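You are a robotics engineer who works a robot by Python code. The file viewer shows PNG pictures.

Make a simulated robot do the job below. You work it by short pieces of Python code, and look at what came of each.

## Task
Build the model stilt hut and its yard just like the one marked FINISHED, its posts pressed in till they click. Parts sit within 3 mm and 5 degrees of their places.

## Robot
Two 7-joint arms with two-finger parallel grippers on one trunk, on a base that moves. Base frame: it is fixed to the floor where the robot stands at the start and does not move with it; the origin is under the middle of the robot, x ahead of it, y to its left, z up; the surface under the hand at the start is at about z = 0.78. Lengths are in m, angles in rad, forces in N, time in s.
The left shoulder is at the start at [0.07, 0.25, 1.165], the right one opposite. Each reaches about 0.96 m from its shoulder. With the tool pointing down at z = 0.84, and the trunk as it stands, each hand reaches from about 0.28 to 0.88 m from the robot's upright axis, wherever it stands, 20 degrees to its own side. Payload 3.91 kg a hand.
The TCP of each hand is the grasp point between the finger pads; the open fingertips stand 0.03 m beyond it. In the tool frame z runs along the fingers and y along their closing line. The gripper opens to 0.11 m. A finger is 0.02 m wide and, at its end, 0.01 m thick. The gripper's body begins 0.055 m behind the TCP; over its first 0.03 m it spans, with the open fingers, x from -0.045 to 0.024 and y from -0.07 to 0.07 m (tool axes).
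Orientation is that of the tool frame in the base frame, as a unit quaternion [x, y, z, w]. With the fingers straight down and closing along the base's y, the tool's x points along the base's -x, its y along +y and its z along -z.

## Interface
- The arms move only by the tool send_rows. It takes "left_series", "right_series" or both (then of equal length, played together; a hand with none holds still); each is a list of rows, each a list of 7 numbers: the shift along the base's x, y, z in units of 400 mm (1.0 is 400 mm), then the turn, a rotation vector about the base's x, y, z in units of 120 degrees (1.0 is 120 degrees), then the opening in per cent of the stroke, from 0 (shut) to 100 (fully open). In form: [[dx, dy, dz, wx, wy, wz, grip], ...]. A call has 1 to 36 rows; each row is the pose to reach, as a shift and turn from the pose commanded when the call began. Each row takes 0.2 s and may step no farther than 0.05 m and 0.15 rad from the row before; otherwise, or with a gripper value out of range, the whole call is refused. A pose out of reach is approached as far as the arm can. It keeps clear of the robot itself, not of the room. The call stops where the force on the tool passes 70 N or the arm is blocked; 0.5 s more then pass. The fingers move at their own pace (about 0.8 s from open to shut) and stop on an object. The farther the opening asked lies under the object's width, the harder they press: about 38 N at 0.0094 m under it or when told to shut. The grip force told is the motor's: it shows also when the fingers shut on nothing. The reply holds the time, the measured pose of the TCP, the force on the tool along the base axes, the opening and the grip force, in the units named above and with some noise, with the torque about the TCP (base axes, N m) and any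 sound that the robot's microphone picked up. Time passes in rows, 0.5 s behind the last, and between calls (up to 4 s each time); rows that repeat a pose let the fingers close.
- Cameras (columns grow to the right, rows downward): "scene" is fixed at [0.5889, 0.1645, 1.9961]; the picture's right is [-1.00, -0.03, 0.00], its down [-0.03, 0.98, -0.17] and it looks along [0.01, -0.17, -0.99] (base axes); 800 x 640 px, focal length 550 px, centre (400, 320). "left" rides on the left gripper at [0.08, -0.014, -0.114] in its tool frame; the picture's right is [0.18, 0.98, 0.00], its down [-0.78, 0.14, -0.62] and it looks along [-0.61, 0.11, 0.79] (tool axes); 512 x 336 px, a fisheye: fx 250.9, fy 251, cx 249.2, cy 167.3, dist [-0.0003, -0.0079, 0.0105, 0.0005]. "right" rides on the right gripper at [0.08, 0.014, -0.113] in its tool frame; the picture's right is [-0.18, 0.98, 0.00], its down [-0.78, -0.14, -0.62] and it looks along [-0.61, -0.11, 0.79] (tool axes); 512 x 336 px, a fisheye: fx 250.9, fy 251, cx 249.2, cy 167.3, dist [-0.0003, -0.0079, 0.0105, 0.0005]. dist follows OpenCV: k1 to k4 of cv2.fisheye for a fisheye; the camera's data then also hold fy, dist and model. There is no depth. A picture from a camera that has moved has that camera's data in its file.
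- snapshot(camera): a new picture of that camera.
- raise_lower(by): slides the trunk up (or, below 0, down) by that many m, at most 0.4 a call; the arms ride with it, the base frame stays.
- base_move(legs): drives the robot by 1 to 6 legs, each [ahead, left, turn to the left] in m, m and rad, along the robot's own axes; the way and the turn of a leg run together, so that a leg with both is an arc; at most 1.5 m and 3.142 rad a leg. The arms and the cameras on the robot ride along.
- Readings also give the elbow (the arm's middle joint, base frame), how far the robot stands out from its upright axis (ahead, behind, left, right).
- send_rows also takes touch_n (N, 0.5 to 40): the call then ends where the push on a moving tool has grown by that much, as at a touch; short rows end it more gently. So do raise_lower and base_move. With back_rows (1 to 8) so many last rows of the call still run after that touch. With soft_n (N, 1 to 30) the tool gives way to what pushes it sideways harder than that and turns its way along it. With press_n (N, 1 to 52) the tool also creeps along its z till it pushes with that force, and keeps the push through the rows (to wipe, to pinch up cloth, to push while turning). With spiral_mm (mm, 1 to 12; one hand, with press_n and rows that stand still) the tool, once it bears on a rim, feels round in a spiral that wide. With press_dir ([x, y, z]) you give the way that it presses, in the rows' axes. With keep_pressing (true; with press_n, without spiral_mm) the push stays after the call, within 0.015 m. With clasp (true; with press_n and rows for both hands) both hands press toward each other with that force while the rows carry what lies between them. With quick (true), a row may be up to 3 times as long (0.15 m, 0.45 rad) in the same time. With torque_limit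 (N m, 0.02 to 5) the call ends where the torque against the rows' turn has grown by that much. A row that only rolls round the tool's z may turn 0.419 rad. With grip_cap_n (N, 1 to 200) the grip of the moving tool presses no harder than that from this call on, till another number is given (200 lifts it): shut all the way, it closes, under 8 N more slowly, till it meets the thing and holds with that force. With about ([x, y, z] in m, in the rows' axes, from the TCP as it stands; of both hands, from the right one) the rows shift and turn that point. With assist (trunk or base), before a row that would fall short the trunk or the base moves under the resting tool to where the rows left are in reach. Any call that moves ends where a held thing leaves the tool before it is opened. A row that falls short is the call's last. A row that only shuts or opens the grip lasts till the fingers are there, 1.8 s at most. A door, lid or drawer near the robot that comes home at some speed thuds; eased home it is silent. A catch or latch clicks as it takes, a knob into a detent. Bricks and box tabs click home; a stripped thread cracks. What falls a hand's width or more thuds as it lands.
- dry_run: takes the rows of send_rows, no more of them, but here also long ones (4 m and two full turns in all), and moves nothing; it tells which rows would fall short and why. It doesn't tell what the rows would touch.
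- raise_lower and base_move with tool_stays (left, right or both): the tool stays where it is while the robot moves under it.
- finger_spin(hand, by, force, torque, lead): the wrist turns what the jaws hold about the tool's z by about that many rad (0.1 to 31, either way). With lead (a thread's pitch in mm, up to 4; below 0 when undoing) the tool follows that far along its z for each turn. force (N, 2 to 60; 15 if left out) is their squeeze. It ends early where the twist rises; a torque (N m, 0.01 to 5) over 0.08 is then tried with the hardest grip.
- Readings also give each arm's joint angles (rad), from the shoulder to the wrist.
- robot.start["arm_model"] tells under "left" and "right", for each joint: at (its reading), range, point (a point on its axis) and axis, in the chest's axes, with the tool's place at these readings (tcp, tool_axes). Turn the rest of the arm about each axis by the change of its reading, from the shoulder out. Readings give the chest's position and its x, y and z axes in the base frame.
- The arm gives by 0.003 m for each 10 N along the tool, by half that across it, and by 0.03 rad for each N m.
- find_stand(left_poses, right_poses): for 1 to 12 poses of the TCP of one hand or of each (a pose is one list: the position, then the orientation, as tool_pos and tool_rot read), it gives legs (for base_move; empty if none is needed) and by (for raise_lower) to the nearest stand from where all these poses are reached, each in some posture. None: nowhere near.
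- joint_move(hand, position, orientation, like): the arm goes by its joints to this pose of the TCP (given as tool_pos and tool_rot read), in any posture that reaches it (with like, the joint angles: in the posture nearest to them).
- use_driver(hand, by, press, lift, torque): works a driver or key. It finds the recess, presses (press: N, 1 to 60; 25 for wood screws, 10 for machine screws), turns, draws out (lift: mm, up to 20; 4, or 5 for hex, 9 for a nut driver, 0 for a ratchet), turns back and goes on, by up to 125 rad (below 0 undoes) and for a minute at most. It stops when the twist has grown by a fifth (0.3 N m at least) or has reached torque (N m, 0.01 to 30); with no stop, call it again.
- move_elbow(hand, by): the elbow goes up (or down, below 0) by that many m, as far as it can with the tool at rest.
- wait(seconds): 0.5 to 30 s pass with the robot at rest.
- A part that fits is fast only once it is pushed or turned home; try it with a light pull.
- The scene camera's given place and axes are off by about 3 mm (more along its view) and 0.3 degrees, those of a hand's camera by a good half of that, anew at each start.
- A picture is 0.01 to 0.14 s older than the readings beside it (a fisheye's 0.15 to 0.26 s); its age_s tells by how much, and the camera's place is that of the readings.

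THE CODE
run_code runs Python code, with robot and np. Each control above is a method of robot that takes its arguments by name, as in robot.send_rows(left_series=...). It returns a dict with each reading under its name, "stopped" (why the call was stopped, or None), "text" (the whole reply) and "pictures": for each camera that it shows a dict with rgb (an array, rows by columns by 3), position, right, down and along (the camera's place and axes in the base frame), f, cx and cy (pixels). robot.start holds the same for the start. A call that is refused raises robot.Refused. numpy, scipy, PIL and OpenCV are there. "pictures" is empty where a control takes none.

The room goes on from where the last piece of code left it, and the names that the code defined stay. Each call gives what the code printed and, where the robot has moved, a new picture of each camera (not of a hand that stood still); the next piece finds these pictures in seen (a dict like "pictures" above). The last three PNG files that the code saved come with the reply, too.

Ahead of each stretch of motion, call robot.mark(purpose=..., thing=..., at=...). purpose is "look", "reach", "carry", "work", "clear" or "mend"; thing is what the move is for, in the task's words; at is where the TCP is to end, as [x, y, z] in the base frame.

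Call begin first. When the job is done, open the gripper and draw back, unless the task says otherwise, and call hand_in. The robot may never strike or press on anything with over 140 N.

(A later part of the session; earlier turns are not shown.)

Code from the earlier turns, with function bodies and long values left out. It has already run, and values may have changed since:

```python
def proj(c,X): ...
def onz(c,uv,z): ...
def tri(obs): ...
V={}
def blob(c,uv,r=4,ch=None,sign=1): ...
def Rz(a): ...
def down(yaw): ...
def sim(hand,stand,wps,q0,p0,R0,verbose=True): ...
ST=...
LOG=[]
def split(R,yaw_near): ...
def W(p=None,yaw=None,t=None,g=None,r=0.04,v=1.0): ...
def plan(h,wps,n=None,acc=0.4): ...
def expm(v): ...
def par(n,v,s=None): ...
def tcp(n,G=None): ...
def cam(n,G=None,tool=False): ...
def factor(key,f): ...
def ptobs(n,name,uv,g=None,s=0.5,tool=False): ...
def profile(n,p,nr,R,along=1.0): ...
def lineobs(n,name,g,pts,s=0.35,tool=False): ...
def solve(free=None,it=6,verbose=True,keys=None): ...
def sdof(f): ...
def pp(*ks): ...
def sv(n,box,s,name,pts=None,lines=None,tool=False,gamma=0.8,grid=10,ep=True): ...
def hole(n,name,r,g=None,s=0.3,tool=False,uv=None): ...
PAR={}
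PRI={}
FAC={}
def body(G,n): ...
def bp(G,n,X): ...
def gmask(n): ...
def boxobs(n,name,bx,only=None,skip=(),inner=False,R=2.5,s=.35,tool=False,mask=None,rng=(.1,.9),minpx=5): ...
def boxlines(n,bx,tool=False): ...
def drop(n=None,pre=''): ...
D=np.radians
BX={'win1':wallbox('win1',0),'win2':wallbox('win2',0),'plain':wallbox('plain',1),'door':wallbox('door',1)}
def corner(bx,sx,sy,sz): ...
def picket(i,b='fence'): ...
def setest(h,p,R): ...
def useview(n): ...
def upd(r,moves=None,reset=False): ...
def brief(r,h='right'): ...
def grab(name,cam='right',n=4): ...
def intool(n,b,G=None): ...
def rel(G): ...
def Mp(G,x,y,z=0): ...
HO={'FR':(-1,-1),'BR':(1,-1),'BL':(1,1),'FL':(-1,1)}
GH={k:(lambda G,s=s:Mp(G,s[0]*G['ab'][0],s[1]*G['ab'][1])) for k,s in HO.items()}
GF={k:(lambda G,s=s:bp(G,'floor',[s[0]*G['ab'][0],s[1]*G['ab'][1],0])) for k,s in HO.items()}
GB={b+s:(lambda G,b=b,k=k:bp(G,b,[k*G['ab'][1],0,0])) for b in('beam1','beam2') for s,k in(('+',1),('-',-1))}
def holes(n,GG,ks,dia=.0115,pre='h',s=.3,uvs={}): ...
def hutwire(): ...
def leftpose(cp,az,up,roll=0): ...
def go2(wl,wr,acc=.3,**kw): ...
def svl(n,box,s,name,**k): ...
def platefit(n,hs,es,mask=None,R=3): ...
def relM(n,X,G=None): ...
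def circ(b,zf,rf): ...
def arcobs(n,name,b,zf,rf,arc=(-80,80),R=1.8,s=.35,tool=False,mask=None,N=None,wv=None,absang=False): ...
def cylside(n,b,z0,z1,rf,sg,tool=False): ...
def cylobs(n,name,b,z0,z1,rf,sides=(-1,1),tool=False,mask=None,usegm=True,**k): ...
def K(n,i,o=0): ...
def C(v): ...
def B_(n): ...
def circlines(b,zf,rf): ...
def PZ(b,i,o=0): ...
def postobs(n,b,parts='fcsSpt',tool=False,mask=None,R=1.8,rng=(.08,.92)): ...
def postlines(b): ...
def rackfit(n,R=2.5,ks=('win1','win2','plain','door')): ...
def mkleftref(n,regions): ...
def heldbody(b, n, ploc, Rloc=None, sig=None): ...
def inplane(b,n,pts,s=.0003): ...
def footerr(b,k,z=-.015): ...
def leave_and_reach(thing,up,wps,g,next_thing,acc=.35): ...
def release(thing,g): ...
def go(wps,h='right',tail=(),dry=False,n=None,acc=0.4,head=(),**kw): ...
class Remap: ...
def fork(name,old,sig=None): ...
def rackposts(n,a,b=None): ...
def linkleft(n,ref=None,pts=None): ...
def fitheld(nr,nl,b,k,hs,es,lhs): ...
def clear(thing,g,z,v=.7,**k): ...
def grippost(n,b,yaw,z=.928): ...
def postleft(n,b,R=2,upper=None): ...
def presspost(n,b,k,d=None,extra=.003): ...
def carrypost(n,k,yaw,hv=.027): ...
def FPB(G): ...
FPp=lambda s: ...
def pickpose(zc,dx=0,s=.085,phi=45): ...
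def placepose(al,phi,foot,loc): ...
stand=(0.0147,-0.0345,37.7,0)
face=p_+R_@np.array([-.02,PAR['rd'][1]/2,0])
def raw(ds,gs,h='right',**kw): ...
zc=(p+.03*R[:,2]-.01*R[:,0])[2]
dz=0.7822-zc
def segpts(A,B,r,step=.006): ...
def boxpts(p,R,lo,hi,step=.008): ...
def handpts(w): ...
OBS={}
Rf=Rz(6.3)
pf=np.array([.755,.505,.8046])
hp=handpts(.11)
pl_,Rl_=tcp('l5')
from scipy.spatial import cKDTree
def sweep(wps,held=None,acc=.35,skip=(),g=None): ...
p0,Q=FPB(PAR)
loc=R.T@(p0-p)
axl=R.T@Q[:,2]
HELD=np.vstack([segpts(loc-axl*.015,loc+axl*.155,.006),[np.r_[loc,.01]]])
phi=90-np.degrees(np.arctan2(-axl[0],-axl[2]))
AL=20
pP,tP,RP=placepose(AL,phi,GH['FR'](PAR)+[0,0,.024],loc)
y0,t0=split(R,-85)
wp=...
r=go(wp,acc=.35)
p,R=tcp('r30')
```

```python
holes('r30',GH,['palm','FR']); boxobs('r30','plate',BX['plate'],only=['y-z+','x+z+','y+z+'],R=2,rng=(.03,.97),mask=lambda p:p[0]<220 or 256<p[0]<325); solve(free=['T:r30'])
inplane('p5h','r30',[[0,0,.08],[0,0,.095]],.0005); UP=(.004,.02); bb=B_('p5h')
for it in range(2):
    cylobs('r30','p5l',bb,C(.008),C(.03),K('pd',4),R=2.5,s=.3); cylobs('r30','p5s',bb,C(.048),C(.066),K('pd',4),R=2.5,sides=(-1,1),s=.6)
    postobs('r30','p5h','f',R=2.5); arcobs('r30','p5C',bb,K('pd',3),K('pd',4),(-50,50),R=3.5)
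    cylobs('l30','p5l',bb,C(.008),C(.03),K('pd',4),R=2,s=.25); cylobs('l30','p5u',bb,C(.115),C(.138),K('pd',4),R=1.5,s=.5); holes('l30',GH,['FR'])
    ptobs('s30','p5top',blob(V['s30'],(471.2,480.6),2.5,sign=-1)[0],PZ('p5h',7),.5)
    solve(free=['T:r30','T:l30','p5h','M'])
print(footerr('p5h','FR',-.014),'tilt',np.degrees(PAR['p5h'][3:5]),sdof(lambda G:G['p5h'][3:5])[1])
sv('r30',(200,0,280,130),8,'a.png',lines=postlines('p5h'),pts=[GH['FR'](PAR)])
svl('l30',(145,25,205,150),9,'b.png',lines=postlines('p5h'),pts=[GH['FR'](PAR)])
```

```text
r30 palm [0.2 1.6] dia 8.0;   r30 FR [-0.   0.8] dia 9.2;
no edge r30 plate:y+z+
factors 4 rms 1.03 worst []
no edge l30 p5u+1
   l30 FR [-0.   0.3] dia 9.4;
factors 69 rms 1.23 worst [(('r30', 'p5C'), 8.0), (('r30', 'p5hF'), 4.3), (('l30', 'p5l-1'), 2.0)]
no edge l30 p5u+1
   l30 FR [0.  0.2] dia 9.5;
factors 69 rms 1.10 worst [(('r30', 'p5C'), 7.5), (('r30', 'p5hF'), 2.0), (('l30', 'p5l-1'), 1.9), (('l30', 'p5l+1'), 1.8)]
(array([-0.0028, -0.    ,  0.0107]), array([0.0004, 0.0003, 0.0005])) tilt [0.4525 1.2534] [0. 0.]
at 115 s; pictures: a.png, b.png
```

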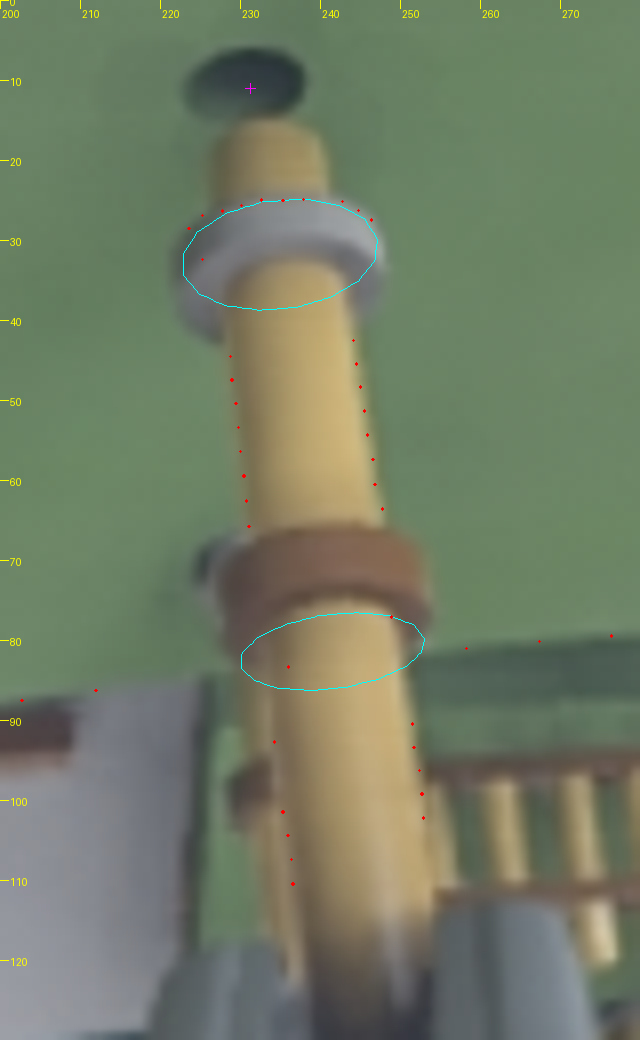

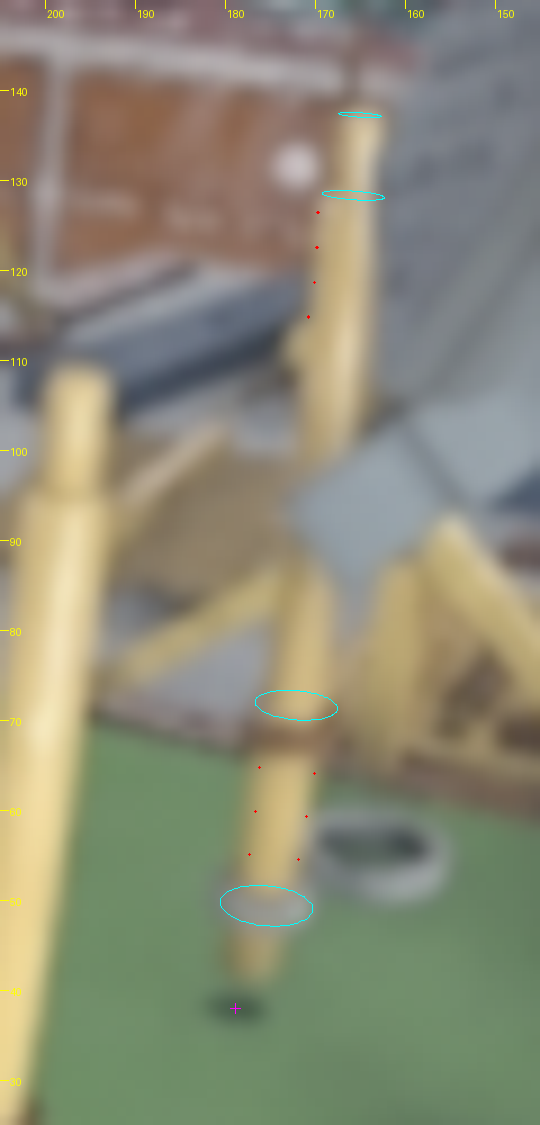

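```python
def axisobs(n,name,b,z0,z1,hw,N=8,s=.25,wv=(1,-1,0)):
    c=cam(n); P_=[]
    for z in np.linspace(z0,z1,N):
        a,b2=proj(c,[b(PAR)[0]+b(PAR)[1][:,2]*z,b(PAR)[0]+b(PAR)[1][:,2]*(z+.001)]); d=(b2-a)/np.linalg.norm(b2-a); nr=np.array([-d[1],d[0]])
        ts,pr=profile(n,a,nr,hw); v=(pr@np.array(wv,float))/pr.sum(1); pk=v[np.abs(ts)<2].max(); e=[]
        for sg in(-1,1):
            vv=v[ts*sg>=0][::sg]; tt=ts[ts*sg>=0][::sg]; h=(pk+vv[-5:].mean())/2; i=np.argmax(vv<h)
            if i>0: e.append(np.interp(h,[vv[i],vv[i-1]],[tt[i],tt[i-1]]))
        if len(e)==2: P_.append(a+nr*np.mean(e))
    lineobs(n,name,lambda G:(b(G)[0],b(G)[0]+b(G)[1][:,2]*.1),P_,s)
drop('l30','p5'); FAC.pop(('r30','p5C'))
for it in range(2):
    axisobs('l30','p5l',bb,.012,.028,5); axisobs('l30','p5g',bb,-.014,-.009,5,N=4); ptobs('l30','p5top',(164.6,137.8),PZ('p5h',7),.6)
    solve(free=['T:r30','T:l30','p5h','M'])
print(footerr('p5h','FR',-.014),'tilt',np.degrees(PAR['p5h'][3:5]))
svl('l30',(150,25,200,145),9,'b.png',lines=postlines('p5h'),pts=[GH['FR'](PAR)])
```

```text
factors 68 rms 0.56 worst [(('r30', 'p5hF'), 1.9)]
factors 68 rms 0.56 worst [(('r30', 'p5hF'), 1.9)]
(array([-0.0018,  0.0003,  0.0101]), array([0.0004, 0.0003, 0.0005])) tilt [0.4555 0.6746]
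at 115 s; pictures: b.png
```

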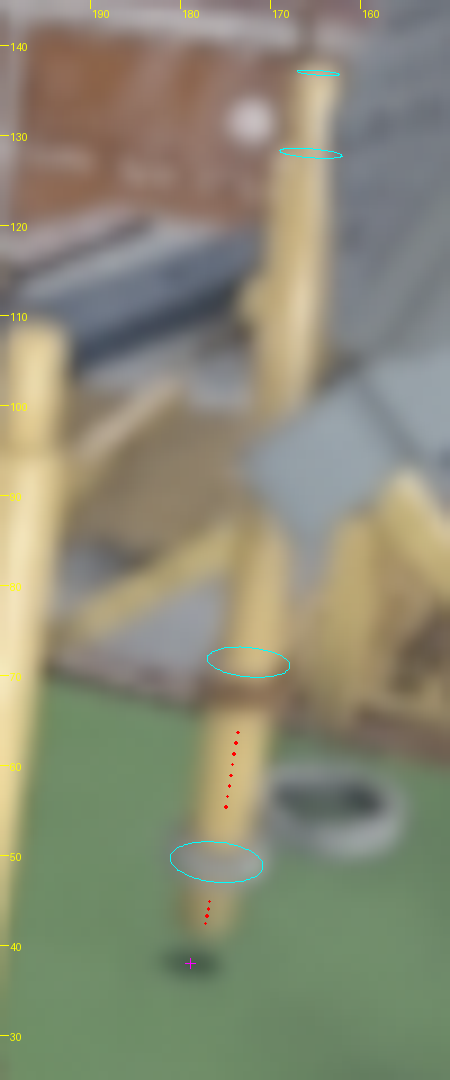

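```python
useview('r30'); p=ST['right']['p']; d=np.array([.0016,-0.0003,0]); tgt=p+d+[0,0,-.0272]
robot.mark(purpose='work',thing='post',at=[float(x) for x in tgt])
r=go([W(p+d+[0,0,-.004],v=.06,r=0.001),W(tgt,v=.055)],touch_n=12,acc=.1)
grab('l31','left'); grab('r31'); svl('l31',(150,25,200,145),9,'b.png',pts=[GH['FR'](PAR)])
```

```text
grip [0, 0, 0, 0, 0, 0, 0, 0, 0, 0, 0, 0]
t 116.6 stop: stopped in row 8 (right hand): the force on the tool changed by as much as was asked; the commanded pose now lies on the row's line, as far along as the tool got | est [0.4377 0.2718 0.9193] 19.97 read [0.4377 0.2718 0.9193] yaw 19.97 tilt [ 16.62 -44.1 ] 
    F [0.0, 0.7, 2.4] Tq [0.14, -0.07, 0.01] w 0.0106 gf 38.6 q [1.606, 0.209, -1.943, 2.047, -2.384, 1.726, -0.909] elb [0.5782, 0.0009, 1.1738]
   > stopped in row 8 (right hand): the force on the tool changed by as much as was asked; the commanded pose now lies on the row's line, as far along as the tool got
at 117 s; pictures: scene, right, b.png
```

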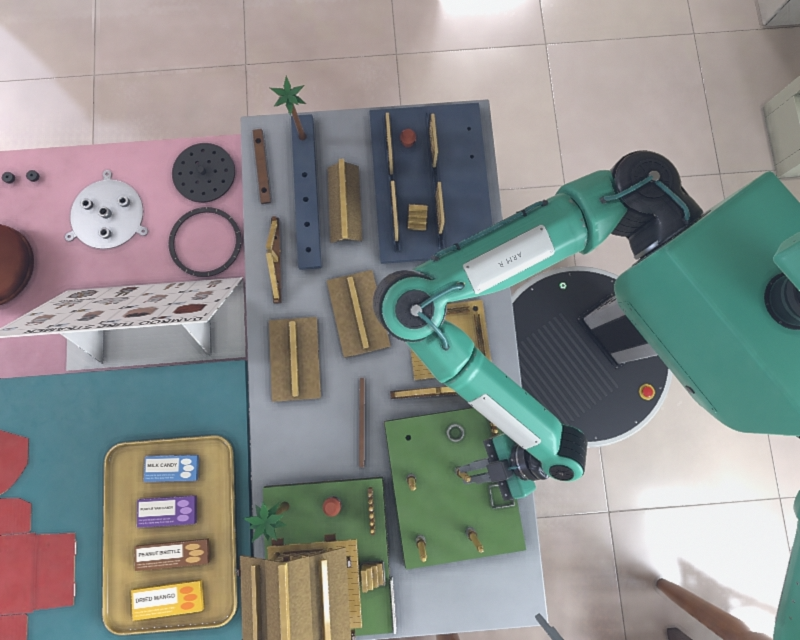

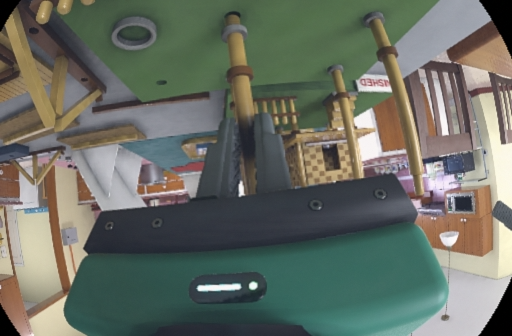

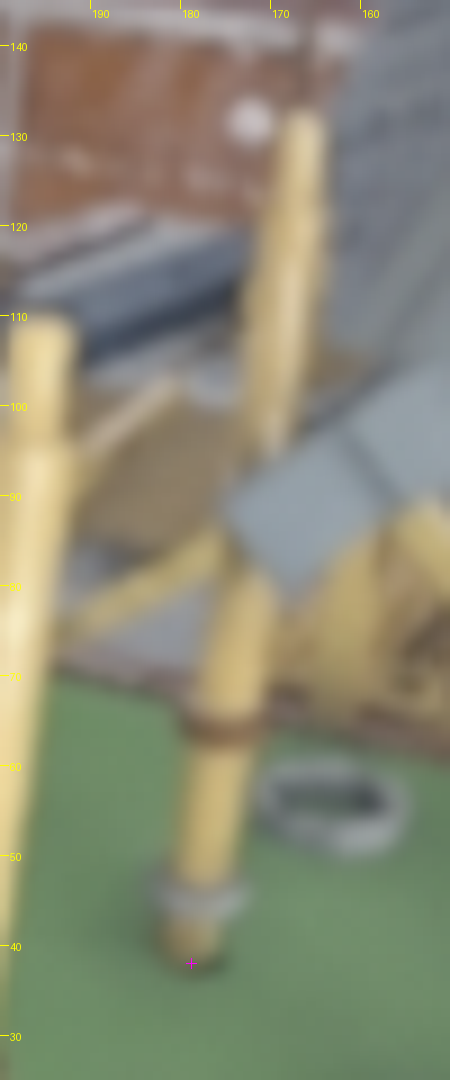

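```python
linkleft('l31')
holes('r31',GH,['palm']); boxobs('r31','plate',BX['plate'],only=['y-z+','x+z+'],R=2,rng=(.03,.97),mask=lambda p:p[0]<220 or 256<p[0]<325); solve(free=['T:r31'])
pl0,Rl0=intool('r30','p5h'); heldbody('p5i','r31',pl0,Rl0,[1,1,1,.02,.02,1e-4]); bb=B_('p5i')
factor(('r31','same'),lambda G:np.r_[(intool('r31','p5i',G)[0]-intool('r30','p5h',G)[0])/.0007,(intool('r31','p5i',G)[1][:,2]-intool('r30','p5h',G)[1][:,2])/.007])
for it in range(2):
    cylobs('r31','p5l',bb,C(.008),C(.03),K('pd',4),R=2.5,s=.3); postobs('r31','p5i','f',R=2)
    arcobs('r31','hFR',lambda G:(GH['FR'](G),np.eye(3)),C(0.),C(.006),(-60,60),R=2)
    axisobs('l31','p5l',bb,.012,.028,5); ptobs('l31','p5top',(166.2,132.6),PZ('p5i',7),.6)
    solve(free=['T:r31','T:l31','p5i','M'])
print(footerr('p5i','FR',-.015),'tilt',np.degrees(PAR['p5i'][3:5]))
sv('r31',(200,0,280,100),9,'a.png',lines=postlines('p5i'),pts=[GH['FR'](PAR)])
svl('l31',(150,25,200,145),9,'b.png',lines=postlines('p5i'),pts=[GH['FR'](PAR)])
```

```text
left link 34 shift [-0.06  0.38] res 0.10 moved [-0.      0.0003 -0.0004]
   r31 palm [0.7 1.1] dia 7.7;
factors 3 rms 0.51 worst []
factors 68 rms 0.54 worst [(('l31', 'link'), 1.6)]
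factors 68 rms 0.54 worst [(('l31', 'link'), 1.6)]
(array([ 0.0018,  0.    , -0.0003]), array([0.0004, 0.0003, 0.0004])) tilt [0.8661 0.4687]
at 117 s; pictures: a.png, b.png
```

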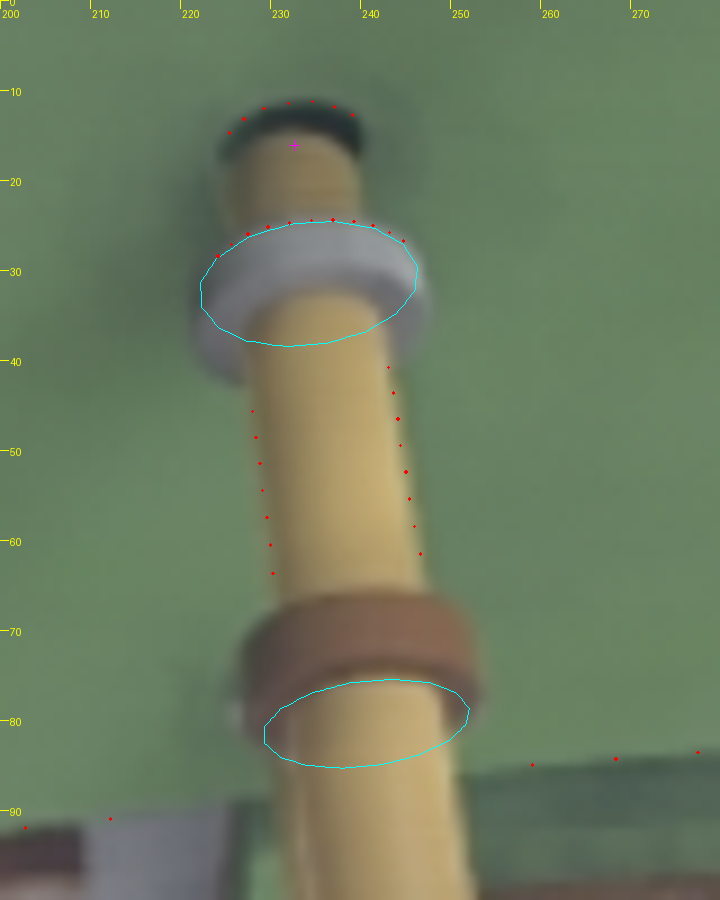

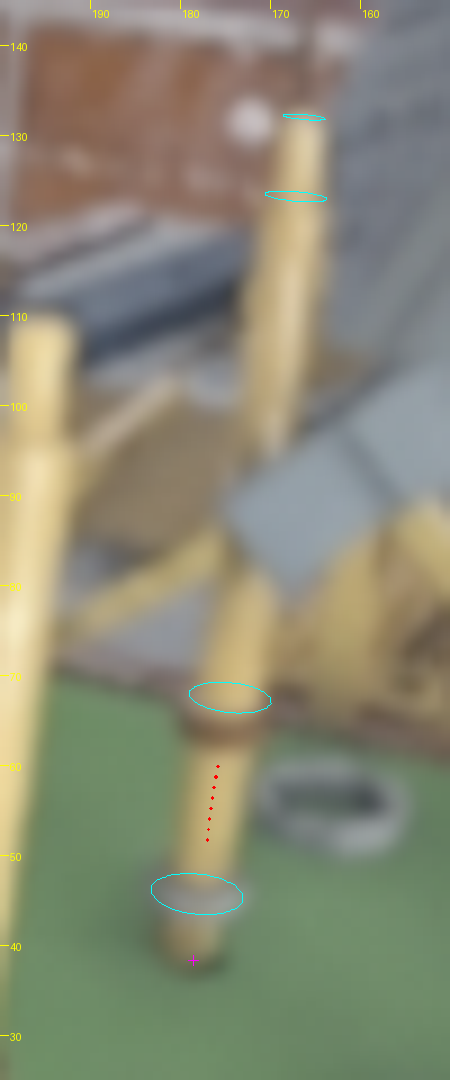

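```python
useview('r31'); p=ST['right']['p']; d=np.array([-.0018,0,0]); tgt=p+d+[0,0,-.018]
robot.mark(purpose='work',thing='post',at=[float(x) for x in tgt])
r=go([W(p+d+[0,0,.0008],v=.04,r=0),W(tgt,v=.05)],touch_n=14,acc=.1)
grab('l32','left'); svl('l32',(150,25,200,145),9,'b.png',pts=[GH['FR'](PAR)])
```

```text
grip [0, 0, 0, 0, 0, 0, 0, 0, 0, 0]
t 119.0 stop: None | est [0.4365 0.2733 0.9042] 20.24 read [0.4365 0.2733 0.9042] yaw 20.24 tilt [ 16.39 -44.16] 
    F [0.3, 2.8, 14.1] Tq [0.02, -0.18, 0.08] w 0.0106 gf 37.8 q [1.583, 0.195, -1.963, 2.03, -2.403, 1.721, -0.901] elb [0.5739, 0.001, 1.1676]
   > heard: snap
at 119 s; pictures: scene, right, b.png
```

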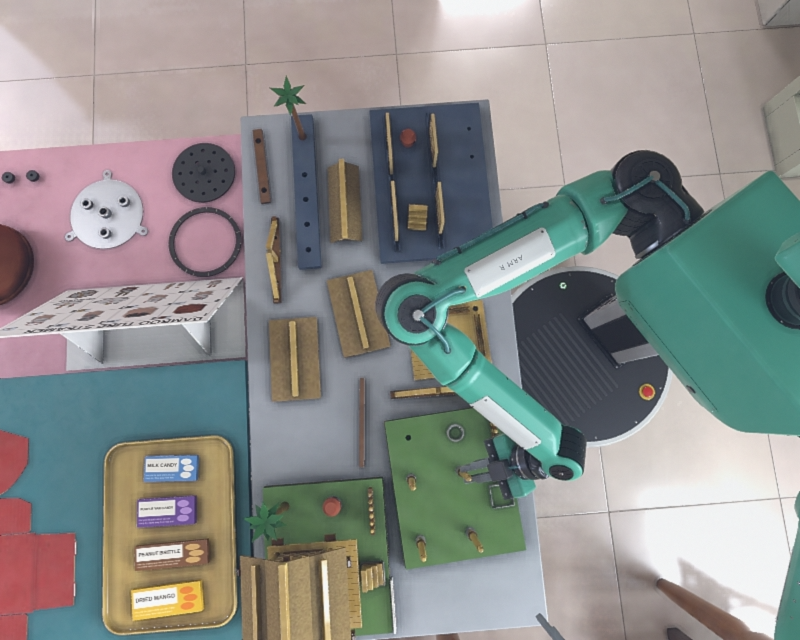

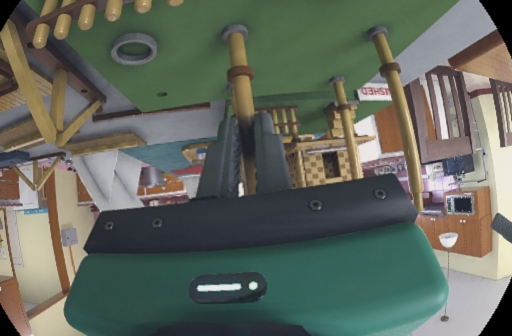

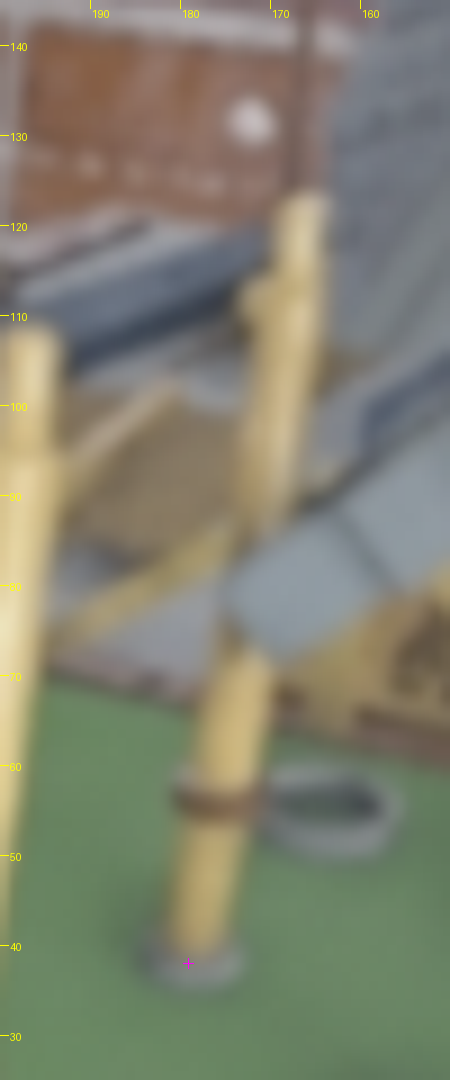

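```python
setest('right',ST['right']['p']+[0,0,-.004],ST['right']['R'])
p,R=ST['right']['p'].copy(),ST['right']['R']; back=p-R[:,2]*.045
OBS['postFR']=segpts(GH['FR'](PAR),GH['FR'](PAR)+[0,0,.152],.006)
robot.mark(purpose='clear',thing='post',at=[float(x) for x in back])
r=go([W(back,g=30,v=.6)],head=[30],acc=.5); assert 'heard' not in r['text']
grab('r33'); grab('l33','left',8)
b=PAR['beam1']; yb=np.degrees(b[5]); tgt=bp(PAR,'beam1',[-.005,0,0]); tgt[2]=.865
y0,t0=split(ST['right']['R'],20)
wp=[W([.42,.12,.99],16,t0*.55,34,r=.06),W(tgt+[0,0,.06],yb,(0,0,0),38,r=.03),W(tgt,v=.7)]
sweep(wp)
robot.mark(purpose='reach',thing='beam',at=[float(x) for x in tgt])
r=go(wp,acc=.35)
grab('r34'); grab('s34','scene'); grab('l34','left',8)
sv('r34',(60,0,460,220),3.4,'a.png',pts=[g(PAR) for g in list(GB.values())+list(GF.values())])
svl('l34',(150,0,300,140),7,'b.png',pts=[GH[k](PAR)+[0,0,.1554] for k in HO])
```

```text
grip [30, 30, 30, 30]
t 121.0 stop: None | est [0.4056 0.2618 0.9308] 20.24 read [0.4056 0.26   0.9305] yaw 20.30 tilt [ 16.28 -43.5 ] 
    F [-0.1, -0.1, -0.3] Tq [-0.01, 0.0, 0.0] w 0.0324 gf 0.1 q [1.658, 0.148, -1.948, 2.107, -2.293, 1.766, -0.822] elb [0.5623, 0.0194, 1.1928]
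14 rows; nearest: [((0.023, 0), ('hand', 'postFR'))]
grip [30, 31, 32, 33, 34, 35, 35, 36, 37, 37, 38, 38, 38, 38]
t 123.7 stop: None | est [0.4312 0.067  0.9729] 14.81 read [0.4312 0.067  0.9729] yaw 14.81 tilt [  6.7  -18.52] 
    F [0.4, -0.1, -0.3] Tq [0.02, 0.01, -0.01] w 0.0394 gf 0.1 q [1.709, 0.787, -1.768, 2.517, -1.904, 1.59, -1.0] elb [0.6229, -0.2281, 1.2042]
   > right hand out of reach, approached as far as the arm can: row 7 (row 7: joint 4 at its end (1 is at the shoulder); short by 0.03 m and 0.052 rad)
at 124 s; pictures: scene, right, a.png, b.png
```

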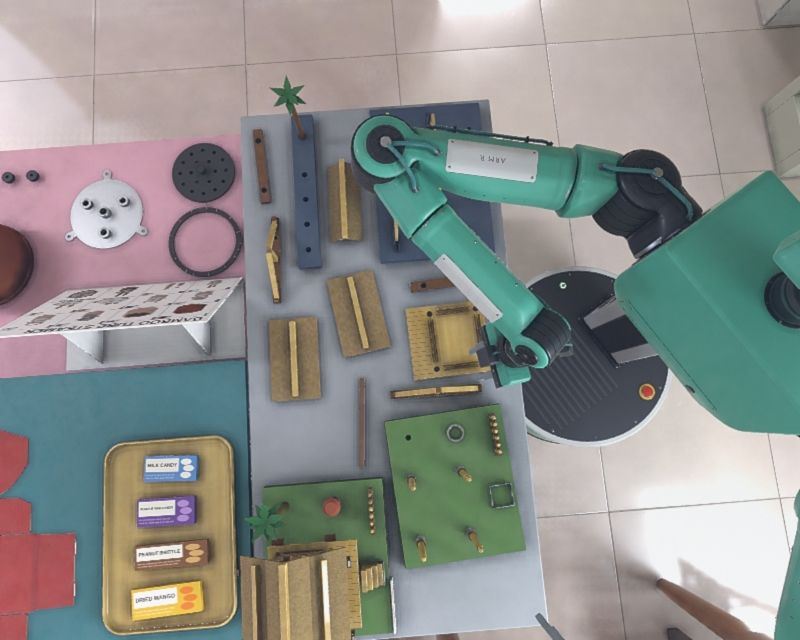

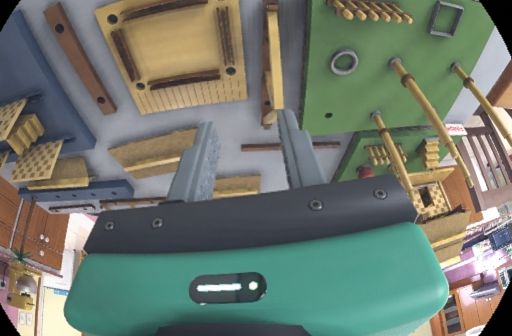

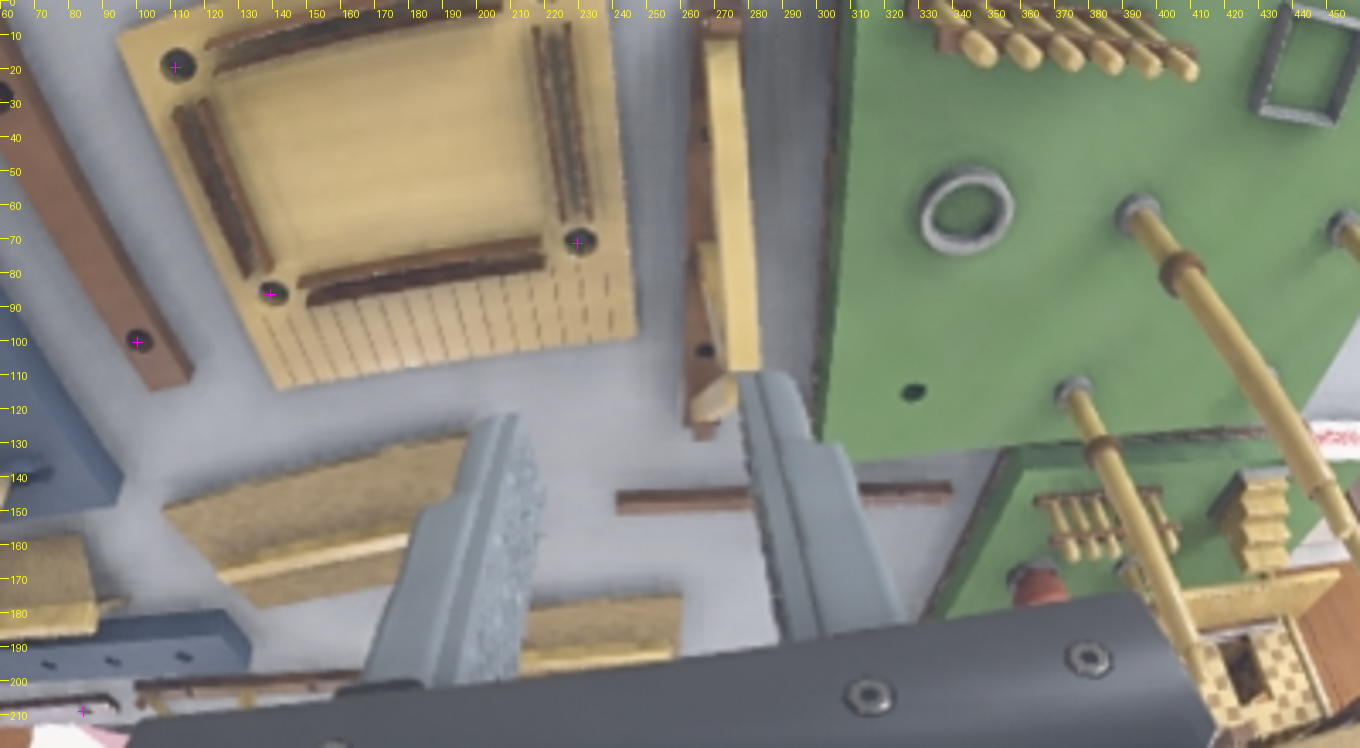

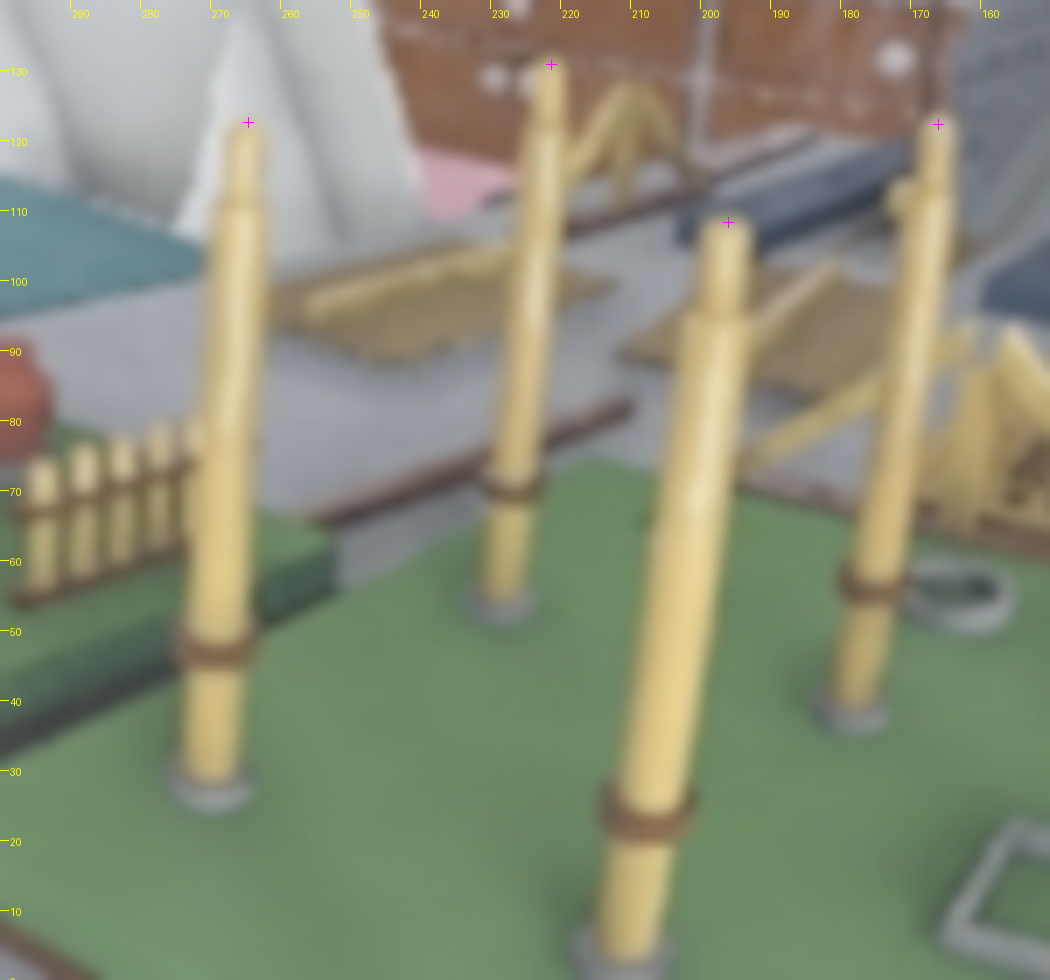

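```python
holes('r34',GF,['FR','FL','BL'],pre='fl'); holes('r34',GB,['beam1+','beam1-'],pre=''); holes('r34',GH,['palm']); solve(free=['T:r34'])
pal=np.array([.8335,-.463,.8])
L=[[pal,pal+[0,0,.17]]]+[circlines(lambda G:(pal,np.eye(3)),C(z),C(.04)) for z in(.15,.17)]
def around(n,X,w,h,s,name,**k):
    u,v=proj(cam(n),X)[0].astype(int); H_,W_=V[n]['rgb'].shape[:2]; sv(n,(max(u-w,0),max(v-h,0),min(u+w,W_),min(v+h,H_)),s,name,**k)
around('r34',pal+[0,0,.13],30,35,14,'a.png',lines=L[:1],pts=[pal+[0,0,z] for z in(.15,.16,.17,.18)],grid=5)
around('scene0',pal+[0,0,.17],28,28,16,'b.png',pts=[pal+[0,0,z] for z in(.15,.16,.17,.18)],grid=5)
around('l4',[.82,.365,.97],35,35,14,'c.png',grid=5)
for n in V:
    if V[n]['cam']=='right':
        for X,t_ in((pal+[0,0,.17],'kit'),([.82,.365,.97],'fin')):
            u=proj(cam(n),X)[0]
            if 0<u[0]<512 and 0<u[1]<336 and gmask(n)(u): print(n,t_,u.round(),round(np.linalg.norm(cam(n)['position']-X),2))
```

```text
r34 FR [ 0.9 -0.8] dia 11.4;   r34 FL [ 0.8 -0.7] dia 10.7;   r34 BL [ 1.3 -0.6] dia 12.5;
   r34 beam1+ [ 0.7 -0.7] dia 10.7;   r34 beam1- [ 1.1 -0.9] dia 12.0;
   r34 palm [ 0.9 -0.7] dia 9.3;
factors 6 rms 0.40 worst []
right0 fin [506. 223.] 0.74
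r34 kit [ 20. 258.] 0.73
at 124 s; pictures: a.png, b.png, c.png
```

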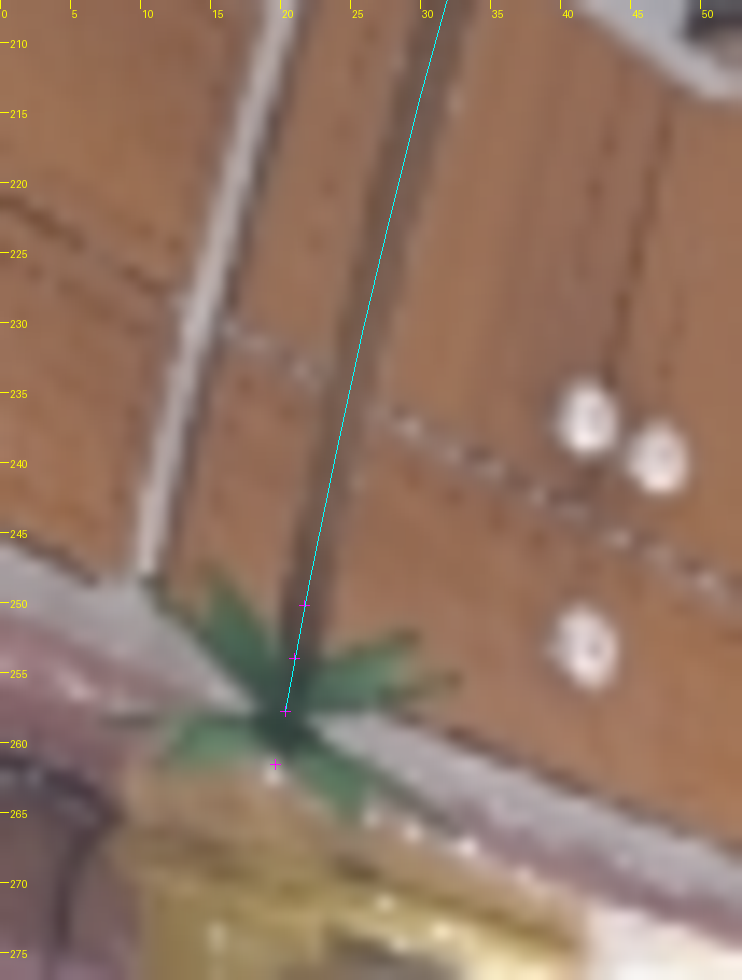

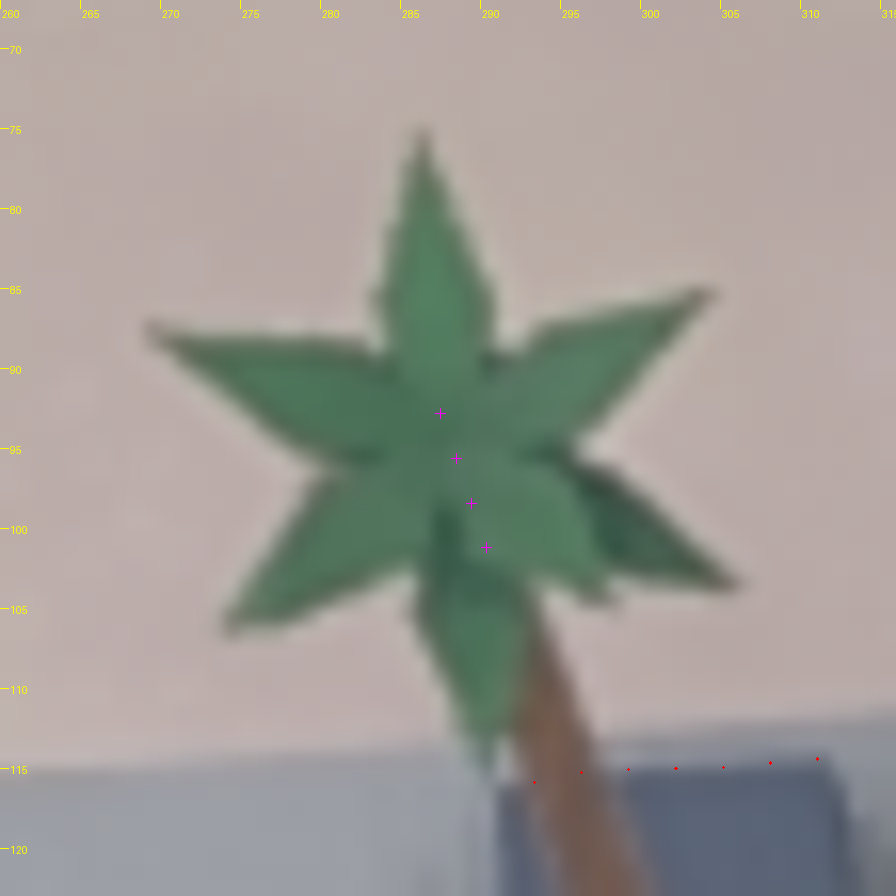

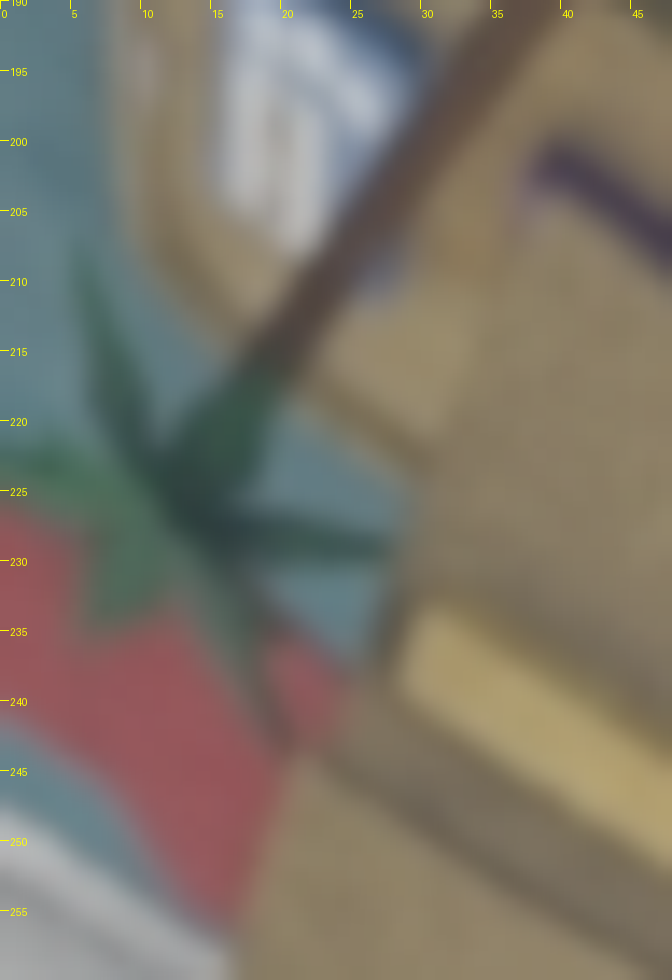

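```python
OBS['palm']=np.vstack([segpts(pal,pal+[0,0,.17],.006)]+[segpts(pal+[0,0,.17],pal+[.037*np.cos(a),.037*np.sin(a),z],.003) for a in np.linspace(0,2*np.pi,24,endpoint=False) for z in(.153,.186)])
solve(); pp('beam2','beam1','floor','ab','tab')
useview('r34'); yb=np.degrees(PAR['beam2'][5])-180
g2=bp(PAR,'beam2',[.012,0,0]); g2[2]=.8122; hv=bp(PAR,'beam2',[.04,0,0]); hv[2]=.858
y0,t0=split(ST['right']['R'],15)
wp=[W([.62,-.04,.98],-20,(0,0,0),38,r=.08),W([.90,-.30,.96],yb,r=.05),W(hv,v=.7)]
sweep(wp); go(wp,dry=True,acc=.35)
sweep(wp+[W(g2)]); go(wp+[W(g2)],dry=True,acc=.35)
sim('right',stand,[('a',[.62,-.04,.98],down(-20)),('b',hv,down(yb)),('c',g2,down(yb))],LOG[-1]['right_joint angles'],ST['right']['p'],ST['right']['R'])
```

```text
factors 469 rms 0.63 worst [(('r27', 'fps-1'), 2.7), (('r10', 'p1hs-1'), 2.5), (('l24', 'p4hl-1'), 2.5), (('l5', 'plate:x+z+'), 2.0), (('r30', 'p5hF'), 1.9), (('r24', 'p4hz'), 1.9)]
  beam2 [ 0.9275 -0.3935  0.7911  0.      0.      1.7528] +- [0.63 0.77 1.73 0.1  0.1  4.36]
  beam1 [ 0.4811 -0.13    0.7895  0.     -0.      0.1773] +- [0.32 0.35 0.72 0.1  0.1  3.4 ]
  floor [ 0.466  -0.0012  0.7849 -0.     -0.      3.2954] +- [0.28 0.29 0.6  0.1  0.1  1.9 ]
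  ab [0.052  0.0619] +- [0.07 0.08]
  tab [0.7816] +- [0.64]
20 rows; nearest: [((0.018, 19), ('hand', 'palm'))]
20 rows: every row is in reach
21 rows; nearest: [((0.007, 19), ('hand', 'palm'))]
21 rows: every row is in reach
  a        [ 1.72  1.27 -1.73  2.07 -1.54  1.53 -1.34] err 0.0000 elbow [ 0.56 -0.41  1.18]
  b        [ 1.45  1.23 -1.81  0.77 -1.34  1.3  -1.59] err 0.0000 elbow [ 0.56 -0.39  1.14]
  c        [ 1.31  1.16 -1.79  0.58 -1.23  1.24 -1.72] err 0.0000 elbow [ 0.57 -0.37  1.12]
at 124 s; pictures: scene
```

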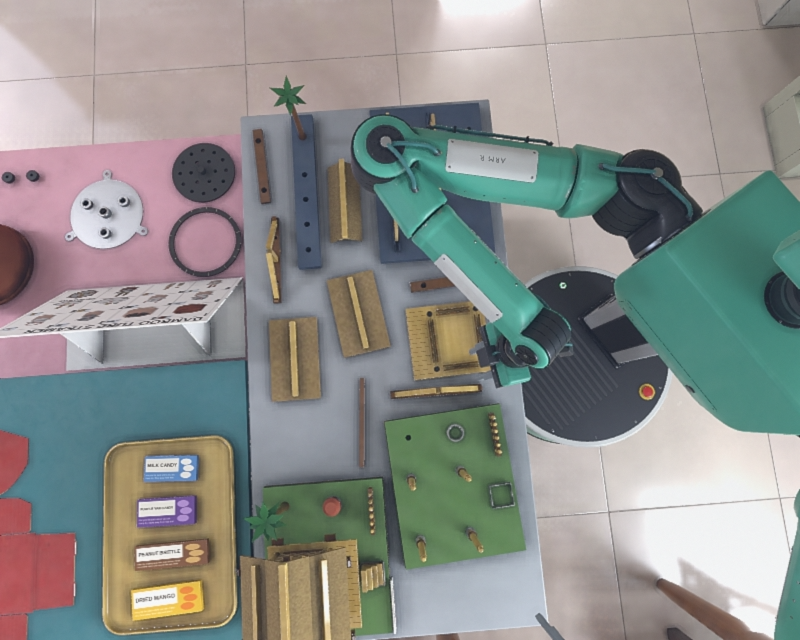

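```python
A_=tri([(cam('scene0'),(210,320)),(cam('l5'),(252,155))]); B__=tri([(cam('scene0'),(243,279)),(cam('r8'),(357,58))]); print(A_,B__,onz(cam('scene0'),[(215,322),(247,280),(247,360)],.78))
OBS['board']=np.vstack([segpts(B__[0],A_[0],.005),segpts(A_[0],A_[0]+[.3,.02,0],.005),segpts(A_[0],[.935,.05,.78],.005)])
sweep(wp)
robot.mark(purpose='reach',thing='beam',at=[float(x) for x in hv])
r=go(wp,acc=.35)
grab('r35'); grab('s35','scene')
sv('r35',(60,0,460,220),3.4,'a.png',pts=[g(PAR) for g in list(GB.values())],lines=boxlines('r35',BX['prack']))
```

```text
(array([0.9532, 0.0042, 0.9663]), [array([-0.51,  0.42]), array([-0.32, -0.06])]) (array([ 0.9625, -0.1314,  0.7442]), [array([0.02, 0.02]), array([0.02, 0.04])]) [[ 1.0065 -0.0221  0.78  ]
 [ 0.9426 -0.1209  0.78  ]
 [ 0.9282  0.0607  0.78  ]]
20 rows; nearest: [((0.018, 19), ('hand', 'palm'))]
grip [38, 38, 38, 38, 38, 38, 38, 38, 38, 38, 38, 38, 38, 38, 38, 38, 38, 38, 38, 38]
t 128.8 stop: None | est [ 0.9203 -0.3542  0.858 ] -79.57 read [ 0.9209 -0.3531  0.8589] yaw -79.45 tilt [-0.07 -0.09] 
    F [0.1, 0.7, -0.1] Tq [0.02, 0.01, -0.01] w 0.0412 gf 0.0 q [1.454, 1.262, -1.806, 0.822, -1.354, 1.292, -1.562] elb [0.564, -0.4018, 1.1466]
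at 129 s; pictures: scene, right, a.png
```

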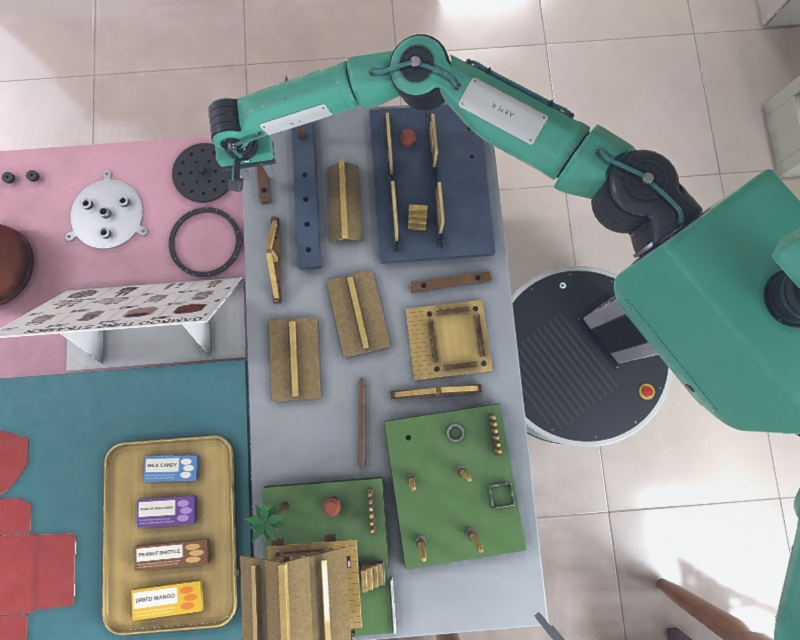

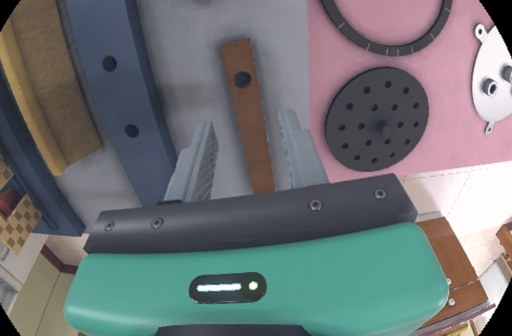

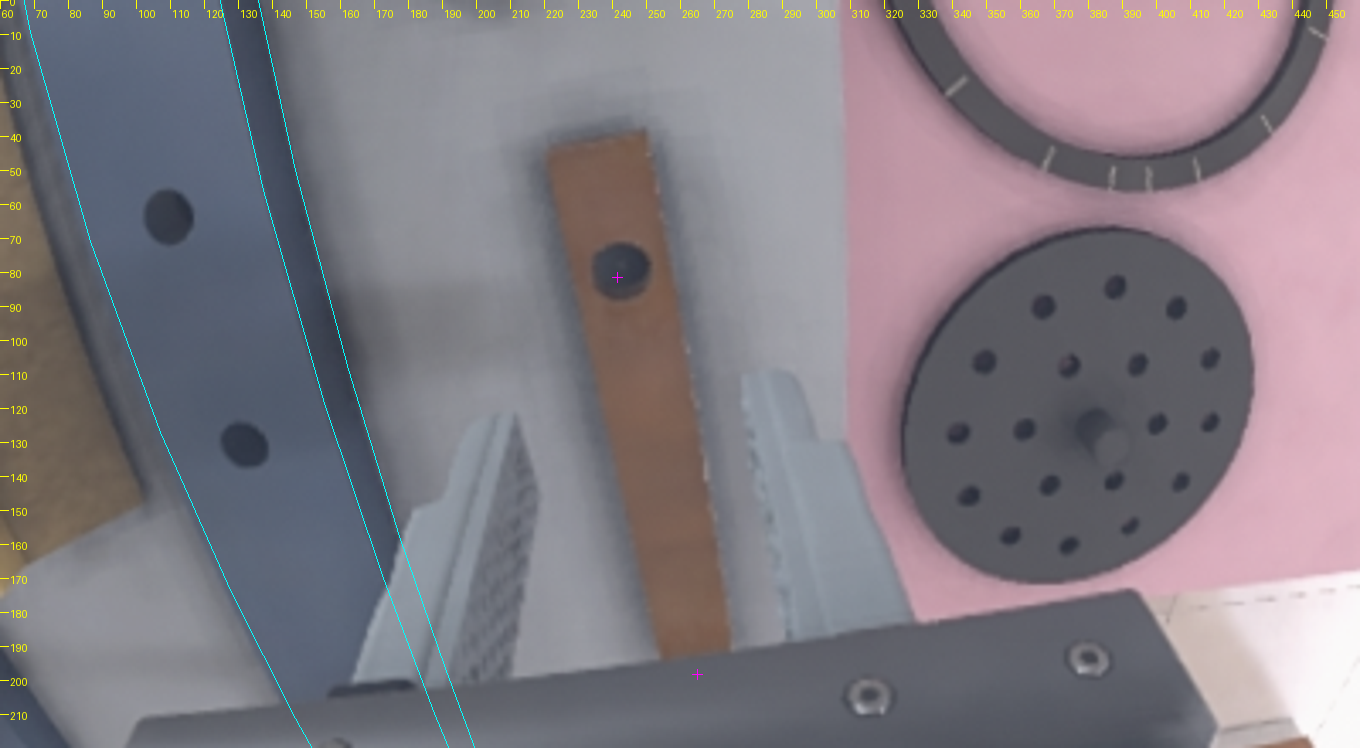

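```python
par('bd',[.178,.022,.008],[.01,.003,.002])
def beambox(b): return lambda G:(*body(G,b),-G['bd']*[.5,.5,1],G['bd']*[.5,.5,0])
for b in('beam1','beam2'):
    BX[b]=beambox(b); factor(('c',b+'z'),lambda G,b=b:np.array([(G[b][2]-G['bd'][2]-G['tab'][0])/.0002]))
for i in(2,3,4):
    k='rh%d'%i; par(k,PAR['post%d'%i][:3]); factor(('c',k),lambda G,k=k,i=i:(G[k]-G['post%d'%i][:3])/[.0005,.0005,.0001]); hole('s34',k,4)
hole('r35','rh3',10,uv=(109.5,63.5)); hole('r35','rh4',9,uv=(132,130.5)); hole('r22','rh3',7); hole('r17','rh2',7)
holes('r35',GB,['beam2+'],pre='',dia=.0128)
for it in range(2):
    boxobs('r35','beam2',BX['beam2'],only=['y-z+','y+z+','x+z+'],R=3); boxobs('r22','beam2',BX['beam2'],only=['y-z+','x-z+'],R=2); boxobs('r3','beam1',BX['beam1'],only=['y-z+','x+z+'],R=2,mask=lambda p:p[0]>290)
    boxobs('r34','beam1',BX['beam1'],only=['y-z+','x+z+'],R=2)
    solve()
pp('bd','beam2','beam1','T:r35','tab')
p,R=tcp('r35'); print(intool('r35','beam2'),split(R,-80),np.degrees(PAR['beam2'][5]))
sv('r35',(180,20,330,210),6,'a.png',lines=boxlines('r35',BX['beam2']),pts=[GB['beam2+'](PAR)])
```

```text
r35 beam2+ [ 1.4 -2. ] dia 11.8;
factors 491 rms 0.65 worst [(('r35', 'beam2+'), 2.7), (('r35', 'beam2:x+z+'), 2.7), (('r27', 'fps-1'), 2.7), (('r10', 'p1hs-1'), 2.5), (('l24', 'p4hl-1'), 2.5), (('l5', 'plate:x+z+'), 2.0)]
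factors 491 rms 0.62 worst [(('r27', 'fps-1'), 2.7), (('r10', 'p1hs-1'), 2.5), (('l24', 'p4hl-1'), 2.5), (('l5', 'plate:x+z+'), 2.0), (('r30', 'p5hF'), 1.9), (('r20', 'p3iz'), 1.8)]
  bd [0.1835 0.0222 0.008 ] +- [0.47 0.24 0.72]
  beam2 [ 0.928  -0.3937  0.7895  0.      0.      1.7499] +- [0.4  0.47 0.68 0.1  0.1  2.6 ]
  beam1 [ 0.4812 -0.13    0.7895 -0.     -0.      0.1772] +- [0.3  0.34 0.64 0.1  0.1  3.03]
  T:r35 [ 0.9205 -0.3532  0.8591 -0.0003  0.0001  0.0005] +- [0.38 0.37 0.55 1.48 1.47 1.36]
  tab [0.7815] +- [0.62]
(array([-0.0412, -0.    ,  0.0696]), array([[ 1.    ,  0.0039, -0.0003],
       [ 0.0039, -1.    ,  0.0002],
       [-0.0003, -0.0002, -1.    ]])) (np.float64(-79.5121450422985), array([-0.0002, -0.0003, -0.    ])) 100.26232895238526
at 129 s; pictures: a.png
```

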